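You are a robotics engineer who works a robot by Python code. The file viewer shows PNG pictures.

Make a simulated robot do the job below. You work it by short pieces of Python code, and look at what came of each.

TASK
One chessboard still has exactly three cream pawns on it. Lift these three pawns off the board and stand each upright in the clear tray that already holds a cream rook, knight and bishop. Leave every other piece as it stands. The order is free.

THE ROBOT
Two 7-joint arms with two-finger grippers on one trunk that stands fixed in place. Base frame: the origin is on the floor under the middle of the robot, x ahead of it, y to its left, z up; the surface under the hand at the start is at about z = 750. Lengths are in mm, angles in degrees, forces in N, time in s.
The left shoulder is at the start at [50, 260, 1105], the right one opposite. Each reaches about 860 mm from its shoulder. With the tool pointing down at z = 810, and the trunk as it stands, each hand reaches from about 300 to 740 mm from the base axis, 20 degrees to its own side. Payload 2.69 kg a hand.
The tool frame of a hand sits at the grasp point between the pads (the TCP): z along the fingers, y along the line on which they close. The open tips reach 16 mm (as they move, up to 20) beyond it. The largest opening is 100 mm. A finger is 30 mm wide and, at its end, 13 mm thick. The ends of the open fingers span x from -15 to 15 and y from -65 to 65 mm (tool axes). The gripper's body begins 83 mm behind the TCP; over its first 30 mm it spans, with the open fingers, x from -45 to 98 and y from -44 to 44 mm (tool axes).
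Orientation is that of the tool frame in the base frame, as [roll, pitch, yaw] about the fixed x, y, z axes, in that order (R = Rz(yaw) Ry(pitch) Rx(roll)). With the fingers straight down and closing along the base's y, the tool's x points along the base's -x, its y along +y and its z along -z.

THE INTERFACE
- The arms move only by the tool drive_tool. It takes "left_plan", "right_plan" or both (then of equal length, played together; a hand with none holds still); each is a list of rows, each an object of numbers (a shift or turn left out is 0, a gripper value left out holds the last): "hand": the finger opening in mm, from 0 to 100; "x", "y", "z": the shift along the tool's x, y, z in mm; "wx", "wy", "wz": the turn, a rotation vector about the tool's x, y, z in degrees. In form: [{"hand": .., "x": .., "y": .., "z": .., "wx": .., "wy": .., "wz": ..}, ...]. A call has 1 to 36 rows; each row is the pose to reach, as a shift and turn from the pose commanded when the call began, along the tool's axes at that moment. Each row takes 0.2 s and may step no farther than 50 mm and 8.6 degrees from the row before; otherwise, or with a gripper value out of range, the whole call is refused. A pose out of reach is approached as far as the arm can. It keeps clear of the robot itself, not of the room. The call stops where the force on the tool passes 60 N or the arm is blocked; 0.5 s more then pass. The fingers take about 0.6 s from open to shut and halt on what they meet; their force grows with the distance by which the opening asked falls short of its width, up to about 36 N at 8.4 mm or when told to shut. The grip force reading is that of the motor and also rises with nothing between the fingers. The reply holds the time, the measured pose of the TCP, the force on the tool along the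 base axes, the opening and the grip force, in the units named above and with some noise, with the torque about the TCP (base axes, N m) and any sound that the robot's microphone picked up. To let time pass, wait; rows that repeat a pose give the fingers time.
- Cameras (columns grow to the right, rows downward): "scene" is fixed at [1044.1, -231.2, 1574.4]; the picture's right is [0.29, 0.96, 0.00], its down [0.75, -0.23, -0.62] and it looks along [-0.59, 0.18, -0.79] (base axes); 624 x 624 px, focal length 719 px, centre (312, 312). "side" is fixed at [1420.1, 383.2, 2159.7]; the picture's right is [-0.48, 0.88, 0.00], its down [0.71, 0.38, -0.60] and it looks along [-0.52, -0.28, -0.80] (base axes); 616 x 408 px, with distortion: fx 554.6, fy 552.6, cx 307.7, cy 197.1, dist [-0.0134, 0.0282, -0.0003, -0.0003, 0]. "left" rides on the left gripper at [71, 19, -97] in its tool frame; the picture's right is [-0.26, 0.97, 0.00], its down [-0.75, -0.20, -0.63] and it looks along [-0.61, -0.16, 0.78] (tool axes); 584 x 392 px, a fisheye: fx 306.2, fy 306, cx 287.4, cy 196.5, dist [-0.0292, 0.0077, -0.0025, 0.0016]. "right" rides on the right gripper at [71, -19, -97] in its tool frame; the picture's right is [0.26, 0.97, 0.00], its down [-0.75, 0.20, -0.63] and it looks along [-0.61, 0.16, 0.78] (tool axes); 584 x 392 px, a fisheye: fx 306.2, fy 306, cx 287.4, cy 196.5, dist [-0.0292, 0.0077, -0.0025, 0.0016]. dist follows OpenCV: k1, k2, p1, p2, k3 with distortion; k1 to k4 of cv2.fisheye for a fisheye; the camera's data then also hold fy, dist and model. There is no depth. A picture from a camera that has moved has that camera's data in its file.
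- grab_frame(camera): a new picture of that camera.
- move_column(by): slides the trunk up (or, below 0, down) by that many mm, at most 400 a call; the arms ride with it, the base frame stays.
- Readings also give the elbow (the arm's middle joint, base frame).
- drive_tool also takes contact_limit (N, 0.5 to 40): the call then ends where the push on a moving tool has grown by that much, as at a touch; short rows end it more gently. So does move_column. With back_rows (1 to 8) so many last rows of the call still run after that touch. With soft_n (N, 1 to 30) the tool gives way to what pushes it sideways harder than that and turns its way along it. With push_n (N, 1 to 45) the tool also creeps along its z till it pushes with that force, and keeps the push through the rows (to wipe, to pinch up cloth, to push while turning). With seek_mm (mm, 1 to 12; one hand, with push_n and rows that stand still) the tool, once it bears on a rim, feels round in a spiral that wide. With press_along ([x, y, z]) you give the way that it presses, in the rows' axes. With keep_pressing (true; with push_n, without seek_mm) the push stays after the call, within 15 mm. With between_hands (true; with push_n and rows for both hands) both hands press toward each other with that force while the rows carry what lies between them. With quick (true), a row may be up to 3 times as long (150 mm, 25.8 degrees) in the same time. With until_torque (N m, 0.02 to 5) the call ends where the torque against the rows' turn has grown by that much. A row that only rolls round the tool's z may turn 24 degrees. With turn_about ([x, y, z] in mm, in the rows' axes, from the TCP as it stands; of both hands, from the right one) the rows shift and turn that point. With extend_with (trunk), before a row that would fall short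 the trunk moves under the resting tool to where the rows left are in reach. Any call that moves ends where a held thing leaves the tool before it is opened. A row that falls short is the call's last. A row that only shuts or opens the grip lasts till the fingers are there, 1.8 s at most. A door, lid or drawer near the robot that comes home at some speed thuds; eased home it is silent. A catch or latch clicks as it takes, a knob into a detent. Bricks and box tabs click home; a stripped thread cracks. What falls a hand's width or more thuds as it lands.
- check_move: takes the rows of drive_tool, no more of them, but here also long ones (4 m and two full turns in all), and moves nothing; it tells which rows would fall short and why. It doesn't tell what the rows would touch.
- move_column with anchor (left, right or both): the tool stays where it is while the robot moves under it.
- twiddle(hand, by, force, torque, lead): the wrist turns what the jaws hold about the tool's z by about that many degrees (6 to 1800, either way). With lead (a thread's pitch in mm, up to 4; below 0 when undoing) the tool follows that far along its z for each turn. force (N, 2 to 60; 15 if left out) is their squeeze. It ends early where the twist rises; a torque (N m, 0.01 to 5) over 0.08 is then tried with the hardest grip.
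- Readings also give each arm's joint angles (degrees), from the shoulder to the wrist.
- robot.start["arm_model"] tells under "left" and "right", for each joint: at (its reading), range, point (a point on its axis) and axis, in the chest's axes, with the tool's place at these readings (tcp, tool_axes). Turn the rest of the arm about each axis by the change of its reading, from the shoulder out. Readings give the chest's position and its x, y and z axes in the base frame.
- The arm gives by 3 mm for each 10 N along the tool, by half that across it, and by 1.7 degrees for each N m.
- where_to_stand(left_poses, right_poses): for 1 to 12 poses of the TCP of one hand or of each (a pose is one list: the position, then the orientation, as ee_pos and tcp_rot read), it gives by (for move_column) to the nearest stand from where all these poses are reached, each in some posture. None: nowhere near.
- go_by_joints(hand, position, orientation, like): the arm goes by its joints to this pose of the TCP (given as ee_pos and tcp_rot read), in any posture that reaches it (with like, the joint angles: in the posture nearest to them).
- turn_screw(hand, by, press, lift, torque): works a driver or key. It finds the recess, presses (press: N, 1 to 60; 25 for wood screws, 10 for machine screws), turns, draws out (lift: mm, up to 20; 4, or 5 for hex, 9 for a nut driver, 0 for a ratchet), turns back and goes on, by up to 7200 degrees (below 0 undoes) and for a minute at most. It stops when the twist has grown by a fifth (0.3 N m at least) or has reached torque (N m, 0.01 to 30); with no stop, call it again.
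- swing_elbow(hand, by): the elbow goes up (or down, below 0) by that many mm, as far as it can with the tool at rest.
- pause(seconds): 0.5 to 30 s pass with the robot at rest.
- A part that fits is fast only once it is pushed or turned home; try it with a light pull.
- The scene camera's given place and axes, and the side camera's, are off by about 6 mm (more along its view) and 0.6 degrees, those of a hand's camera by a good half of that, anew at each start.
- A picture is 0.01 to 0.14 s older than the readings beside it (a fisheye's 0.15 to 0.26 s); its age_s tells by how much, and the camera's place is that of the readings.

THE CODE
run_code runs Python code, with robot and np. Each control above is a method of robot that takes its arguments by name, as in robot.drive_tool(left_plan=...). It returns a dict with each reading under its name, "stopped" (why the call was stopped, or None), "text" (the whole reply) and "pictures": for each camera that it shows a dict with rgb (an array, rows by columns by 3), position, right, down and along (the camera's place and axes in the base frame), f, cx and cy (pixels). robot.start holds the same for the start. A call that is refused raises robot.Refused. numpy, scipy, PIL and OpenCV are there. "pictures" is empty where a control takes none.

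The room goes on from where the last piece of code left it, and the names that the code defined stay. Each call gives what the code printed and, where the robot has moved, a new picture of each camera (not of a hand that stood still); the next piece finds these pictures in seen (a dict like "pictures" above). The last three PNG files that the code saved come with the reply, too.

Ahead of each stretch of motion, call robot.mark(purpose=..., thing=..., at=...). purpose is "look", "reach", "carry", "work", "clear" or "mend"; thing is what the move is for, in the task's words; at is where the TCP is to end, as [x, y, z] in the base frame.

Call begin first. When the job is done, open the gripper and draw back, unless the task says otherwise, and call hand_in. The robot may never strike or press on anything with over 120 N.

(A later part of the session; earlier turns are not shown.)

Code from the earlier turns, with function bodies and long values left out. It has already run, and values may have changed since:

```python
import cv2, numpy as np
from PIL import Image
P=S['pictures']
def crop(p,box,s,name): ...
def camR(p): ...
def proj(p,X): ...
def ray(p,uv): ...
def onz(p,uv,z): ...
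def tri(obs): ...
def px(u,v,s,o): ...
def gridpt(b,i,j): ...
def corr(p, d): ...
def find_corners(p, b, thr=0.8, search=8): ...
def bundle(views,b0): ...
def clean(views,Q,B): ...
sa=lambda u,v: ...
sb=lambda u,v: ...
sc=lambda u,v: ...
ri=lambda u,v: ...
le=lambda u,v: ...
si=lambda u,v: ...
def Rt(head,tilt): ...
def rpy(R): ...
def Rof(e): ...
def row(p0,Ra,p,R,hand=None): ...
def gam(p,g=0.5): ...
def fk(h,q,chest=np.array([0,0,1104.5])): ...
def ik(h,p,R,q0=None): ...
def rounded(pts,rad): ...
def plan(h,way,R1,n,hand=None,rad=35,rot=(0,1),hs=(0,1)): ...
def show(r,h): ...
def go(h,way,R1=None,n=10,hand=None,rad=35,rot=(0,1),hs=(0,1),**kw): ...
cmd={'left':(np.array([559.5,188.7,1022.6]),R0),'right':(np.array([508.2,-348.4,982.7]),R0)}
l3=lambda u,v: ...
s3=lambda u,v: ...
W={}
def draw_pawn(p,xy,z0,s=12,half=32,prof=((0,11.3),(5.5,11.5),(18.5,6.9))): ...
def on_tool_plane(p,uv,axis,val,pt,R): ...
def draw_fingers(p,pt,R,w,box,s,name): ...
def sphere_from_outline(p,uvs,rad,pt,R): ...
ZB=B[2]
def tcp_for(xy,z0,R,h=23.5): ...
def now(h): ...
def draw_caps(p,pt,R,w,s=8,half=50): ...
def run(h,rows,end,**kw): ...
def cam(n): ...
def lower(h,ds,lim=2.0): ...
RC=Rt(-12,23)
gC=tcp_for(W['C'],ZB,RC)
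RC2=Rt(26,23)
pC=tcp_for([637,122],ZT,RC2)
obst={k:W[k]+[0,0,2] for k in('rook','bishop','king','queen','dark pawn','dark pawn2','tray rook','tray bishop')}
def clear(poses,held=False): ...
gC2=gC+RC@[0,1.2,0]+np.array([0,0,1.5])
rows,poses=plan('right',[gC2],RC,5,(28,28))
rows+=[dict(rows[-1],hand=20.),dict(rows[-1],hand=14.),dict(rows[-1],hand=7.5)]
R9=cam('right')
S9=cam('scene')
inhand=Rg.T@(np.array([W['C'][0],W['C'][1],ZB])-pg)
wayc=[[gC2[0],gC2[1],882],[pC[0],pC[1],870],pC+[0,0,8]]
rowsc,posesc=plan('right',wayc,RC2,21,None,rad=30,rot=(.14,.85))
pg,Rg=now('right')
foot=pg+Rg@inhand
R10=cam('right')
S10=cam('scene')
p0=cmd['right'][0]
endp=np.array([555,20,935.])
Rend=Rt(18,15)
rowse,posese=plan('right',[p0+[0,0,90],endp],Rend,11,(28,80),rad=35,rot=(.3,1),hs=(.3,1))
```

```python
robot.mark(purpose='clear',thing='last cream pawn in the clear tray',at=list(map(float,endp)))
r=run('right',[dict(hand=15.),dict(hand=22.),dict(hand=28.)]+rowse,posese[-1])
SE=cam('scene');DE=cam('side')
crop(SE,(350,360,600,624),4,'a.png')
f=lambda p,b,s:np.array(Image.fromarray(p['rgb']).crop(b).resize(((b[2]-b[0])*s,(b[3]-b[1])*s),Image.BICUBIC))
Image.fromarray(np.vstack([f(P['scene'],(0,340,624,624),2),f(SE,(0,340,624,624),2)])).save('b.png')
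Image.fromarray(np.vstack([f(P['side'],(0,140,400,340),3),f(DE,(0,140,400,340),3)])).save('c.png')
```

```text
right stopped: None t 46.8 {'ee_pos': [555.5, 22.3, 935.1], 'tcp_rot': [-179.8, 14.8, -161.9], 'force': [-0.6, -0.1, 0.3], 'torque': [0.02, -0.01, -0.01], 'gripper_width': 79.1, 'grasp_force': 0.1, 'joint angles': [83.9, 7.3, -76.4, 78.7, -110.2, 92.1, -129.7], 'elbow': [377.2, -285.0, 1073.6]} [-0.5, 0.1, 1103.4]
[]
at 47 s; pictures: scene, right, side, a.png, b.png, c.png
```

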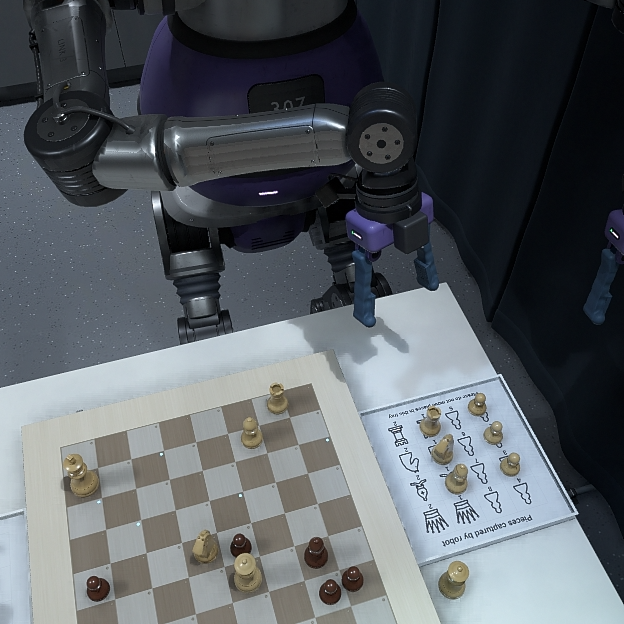

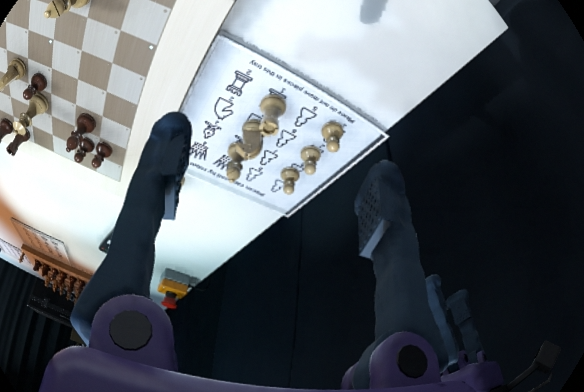

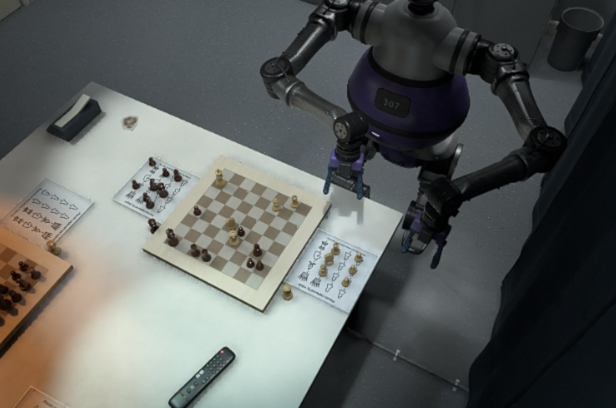

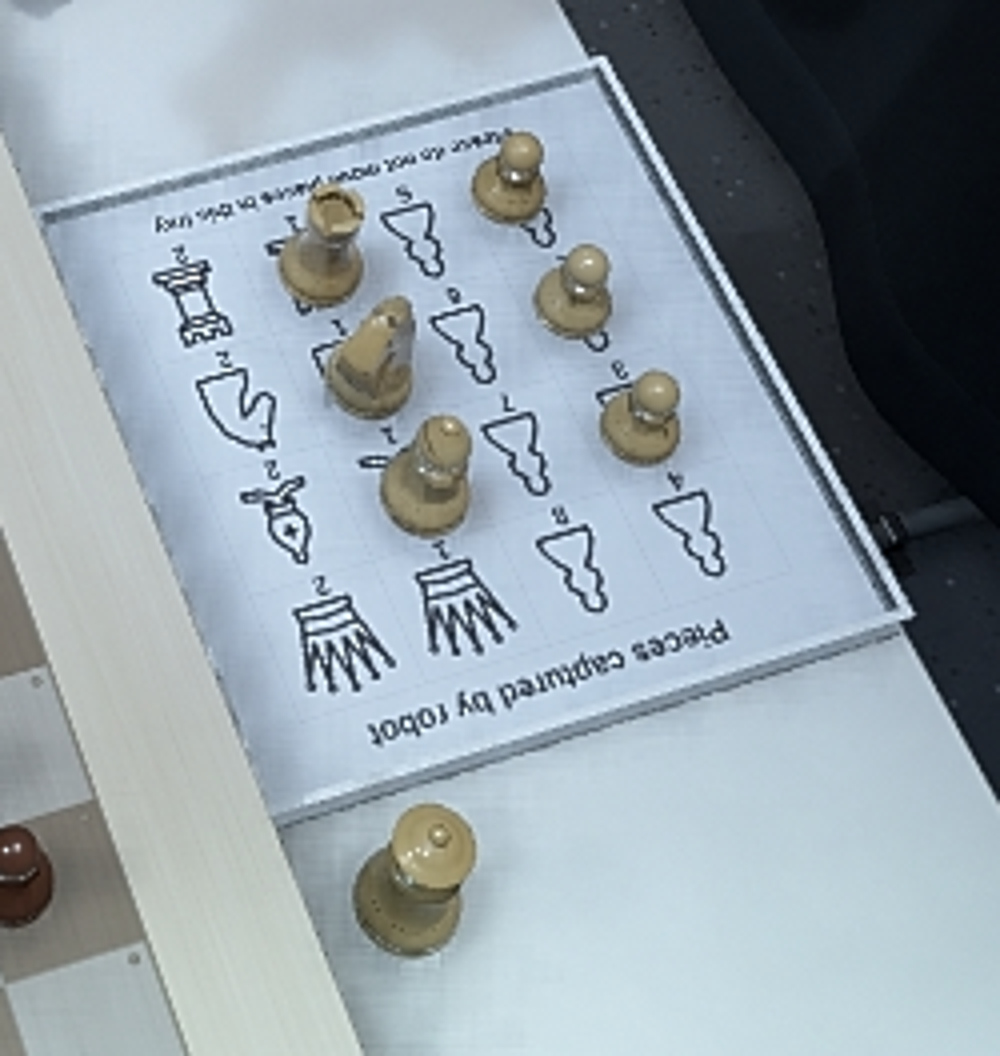

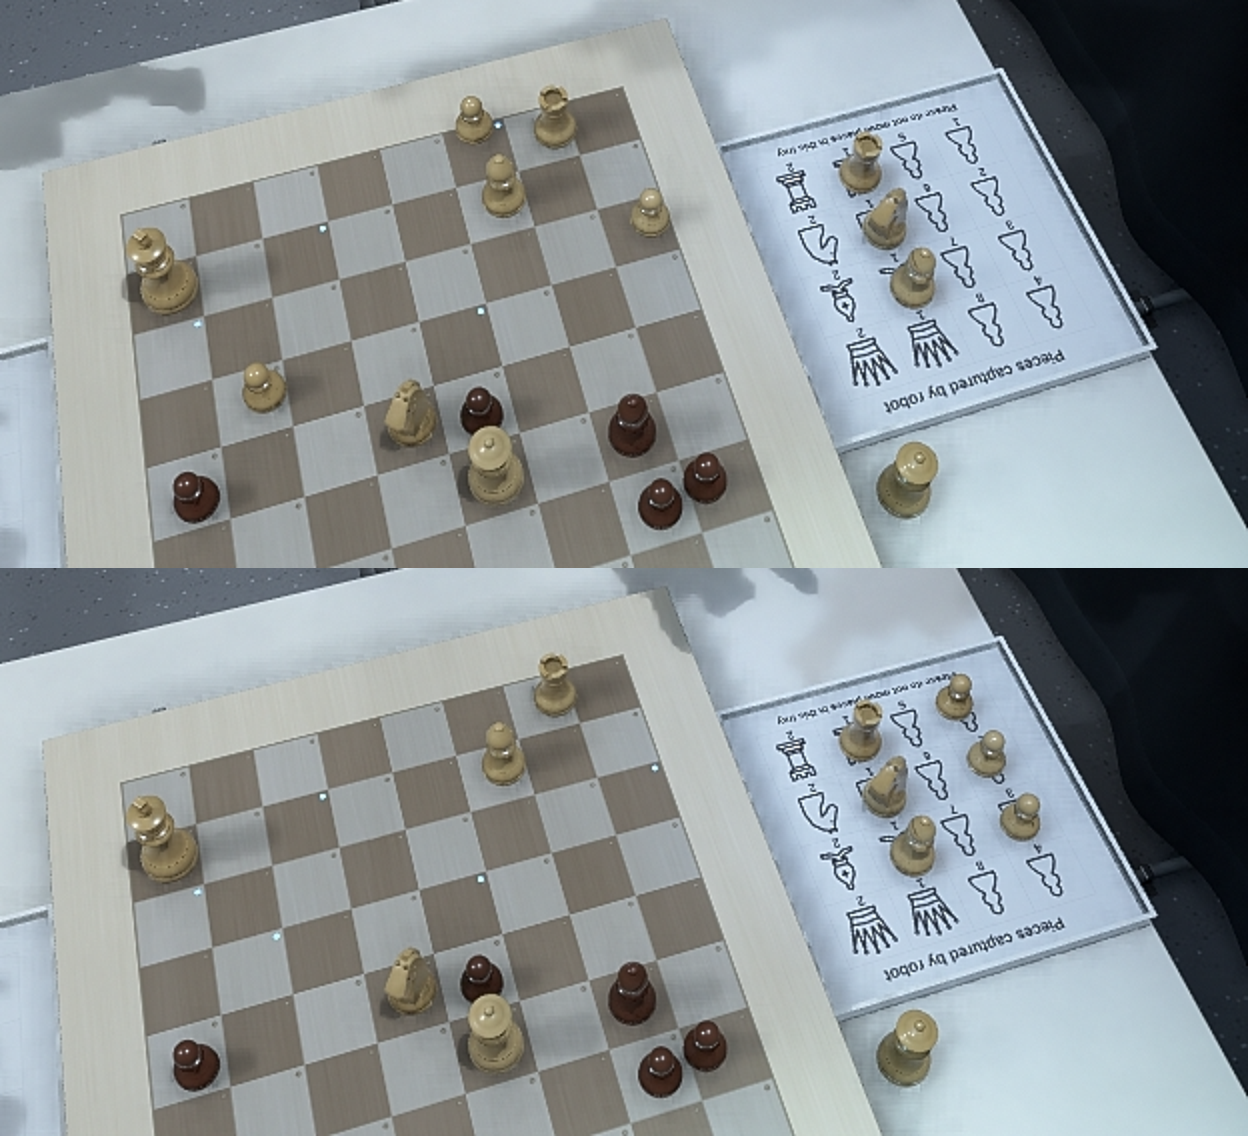

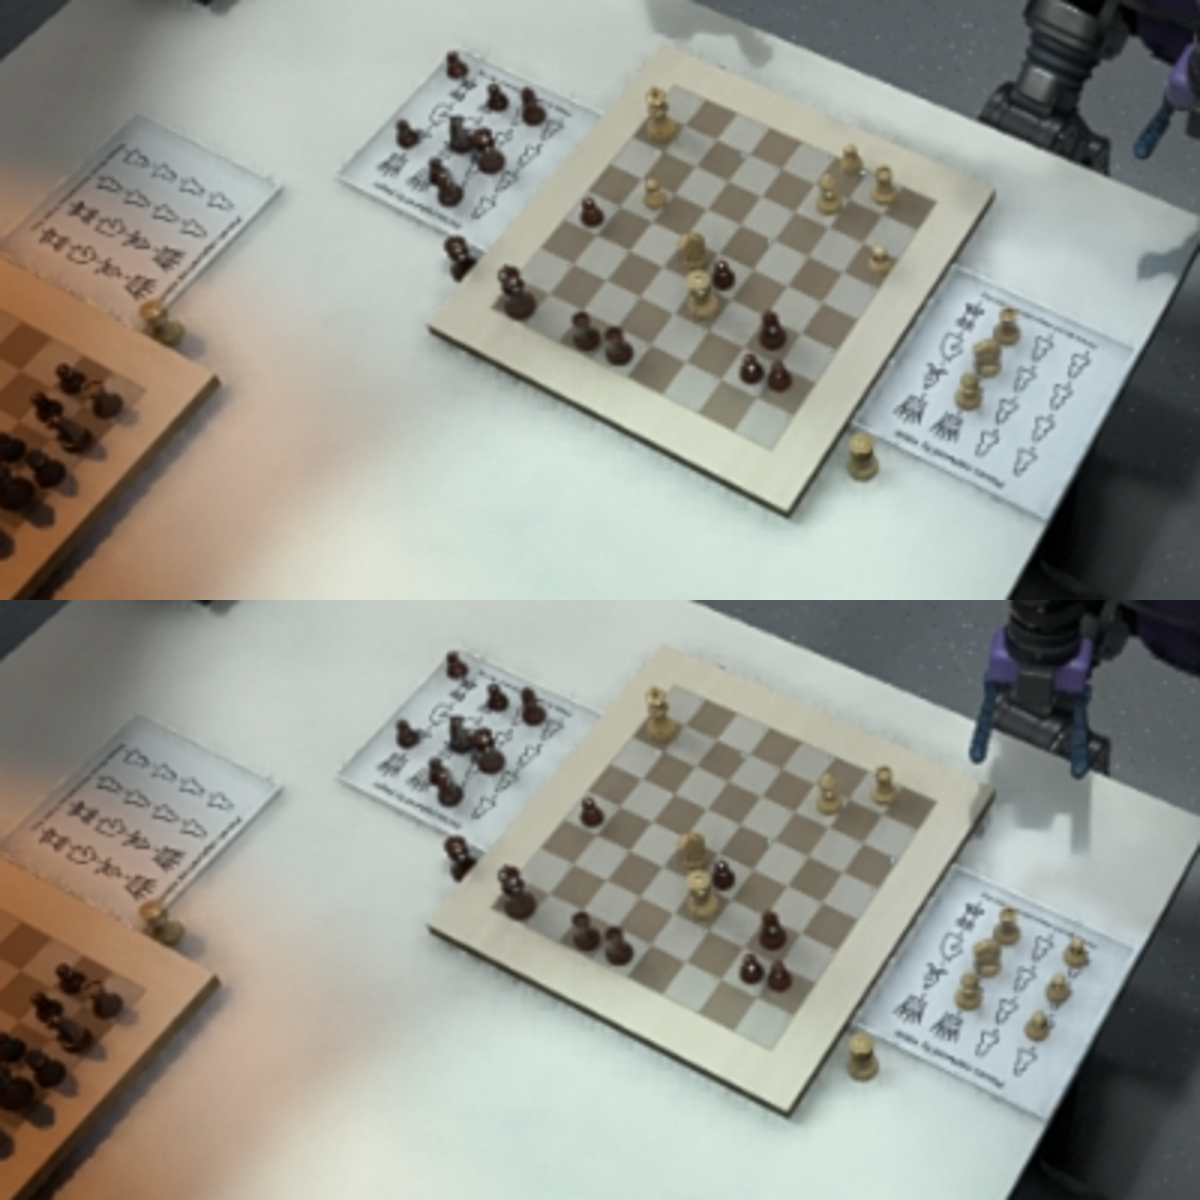

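Request:
hand_in()

```text
Handed in.
```

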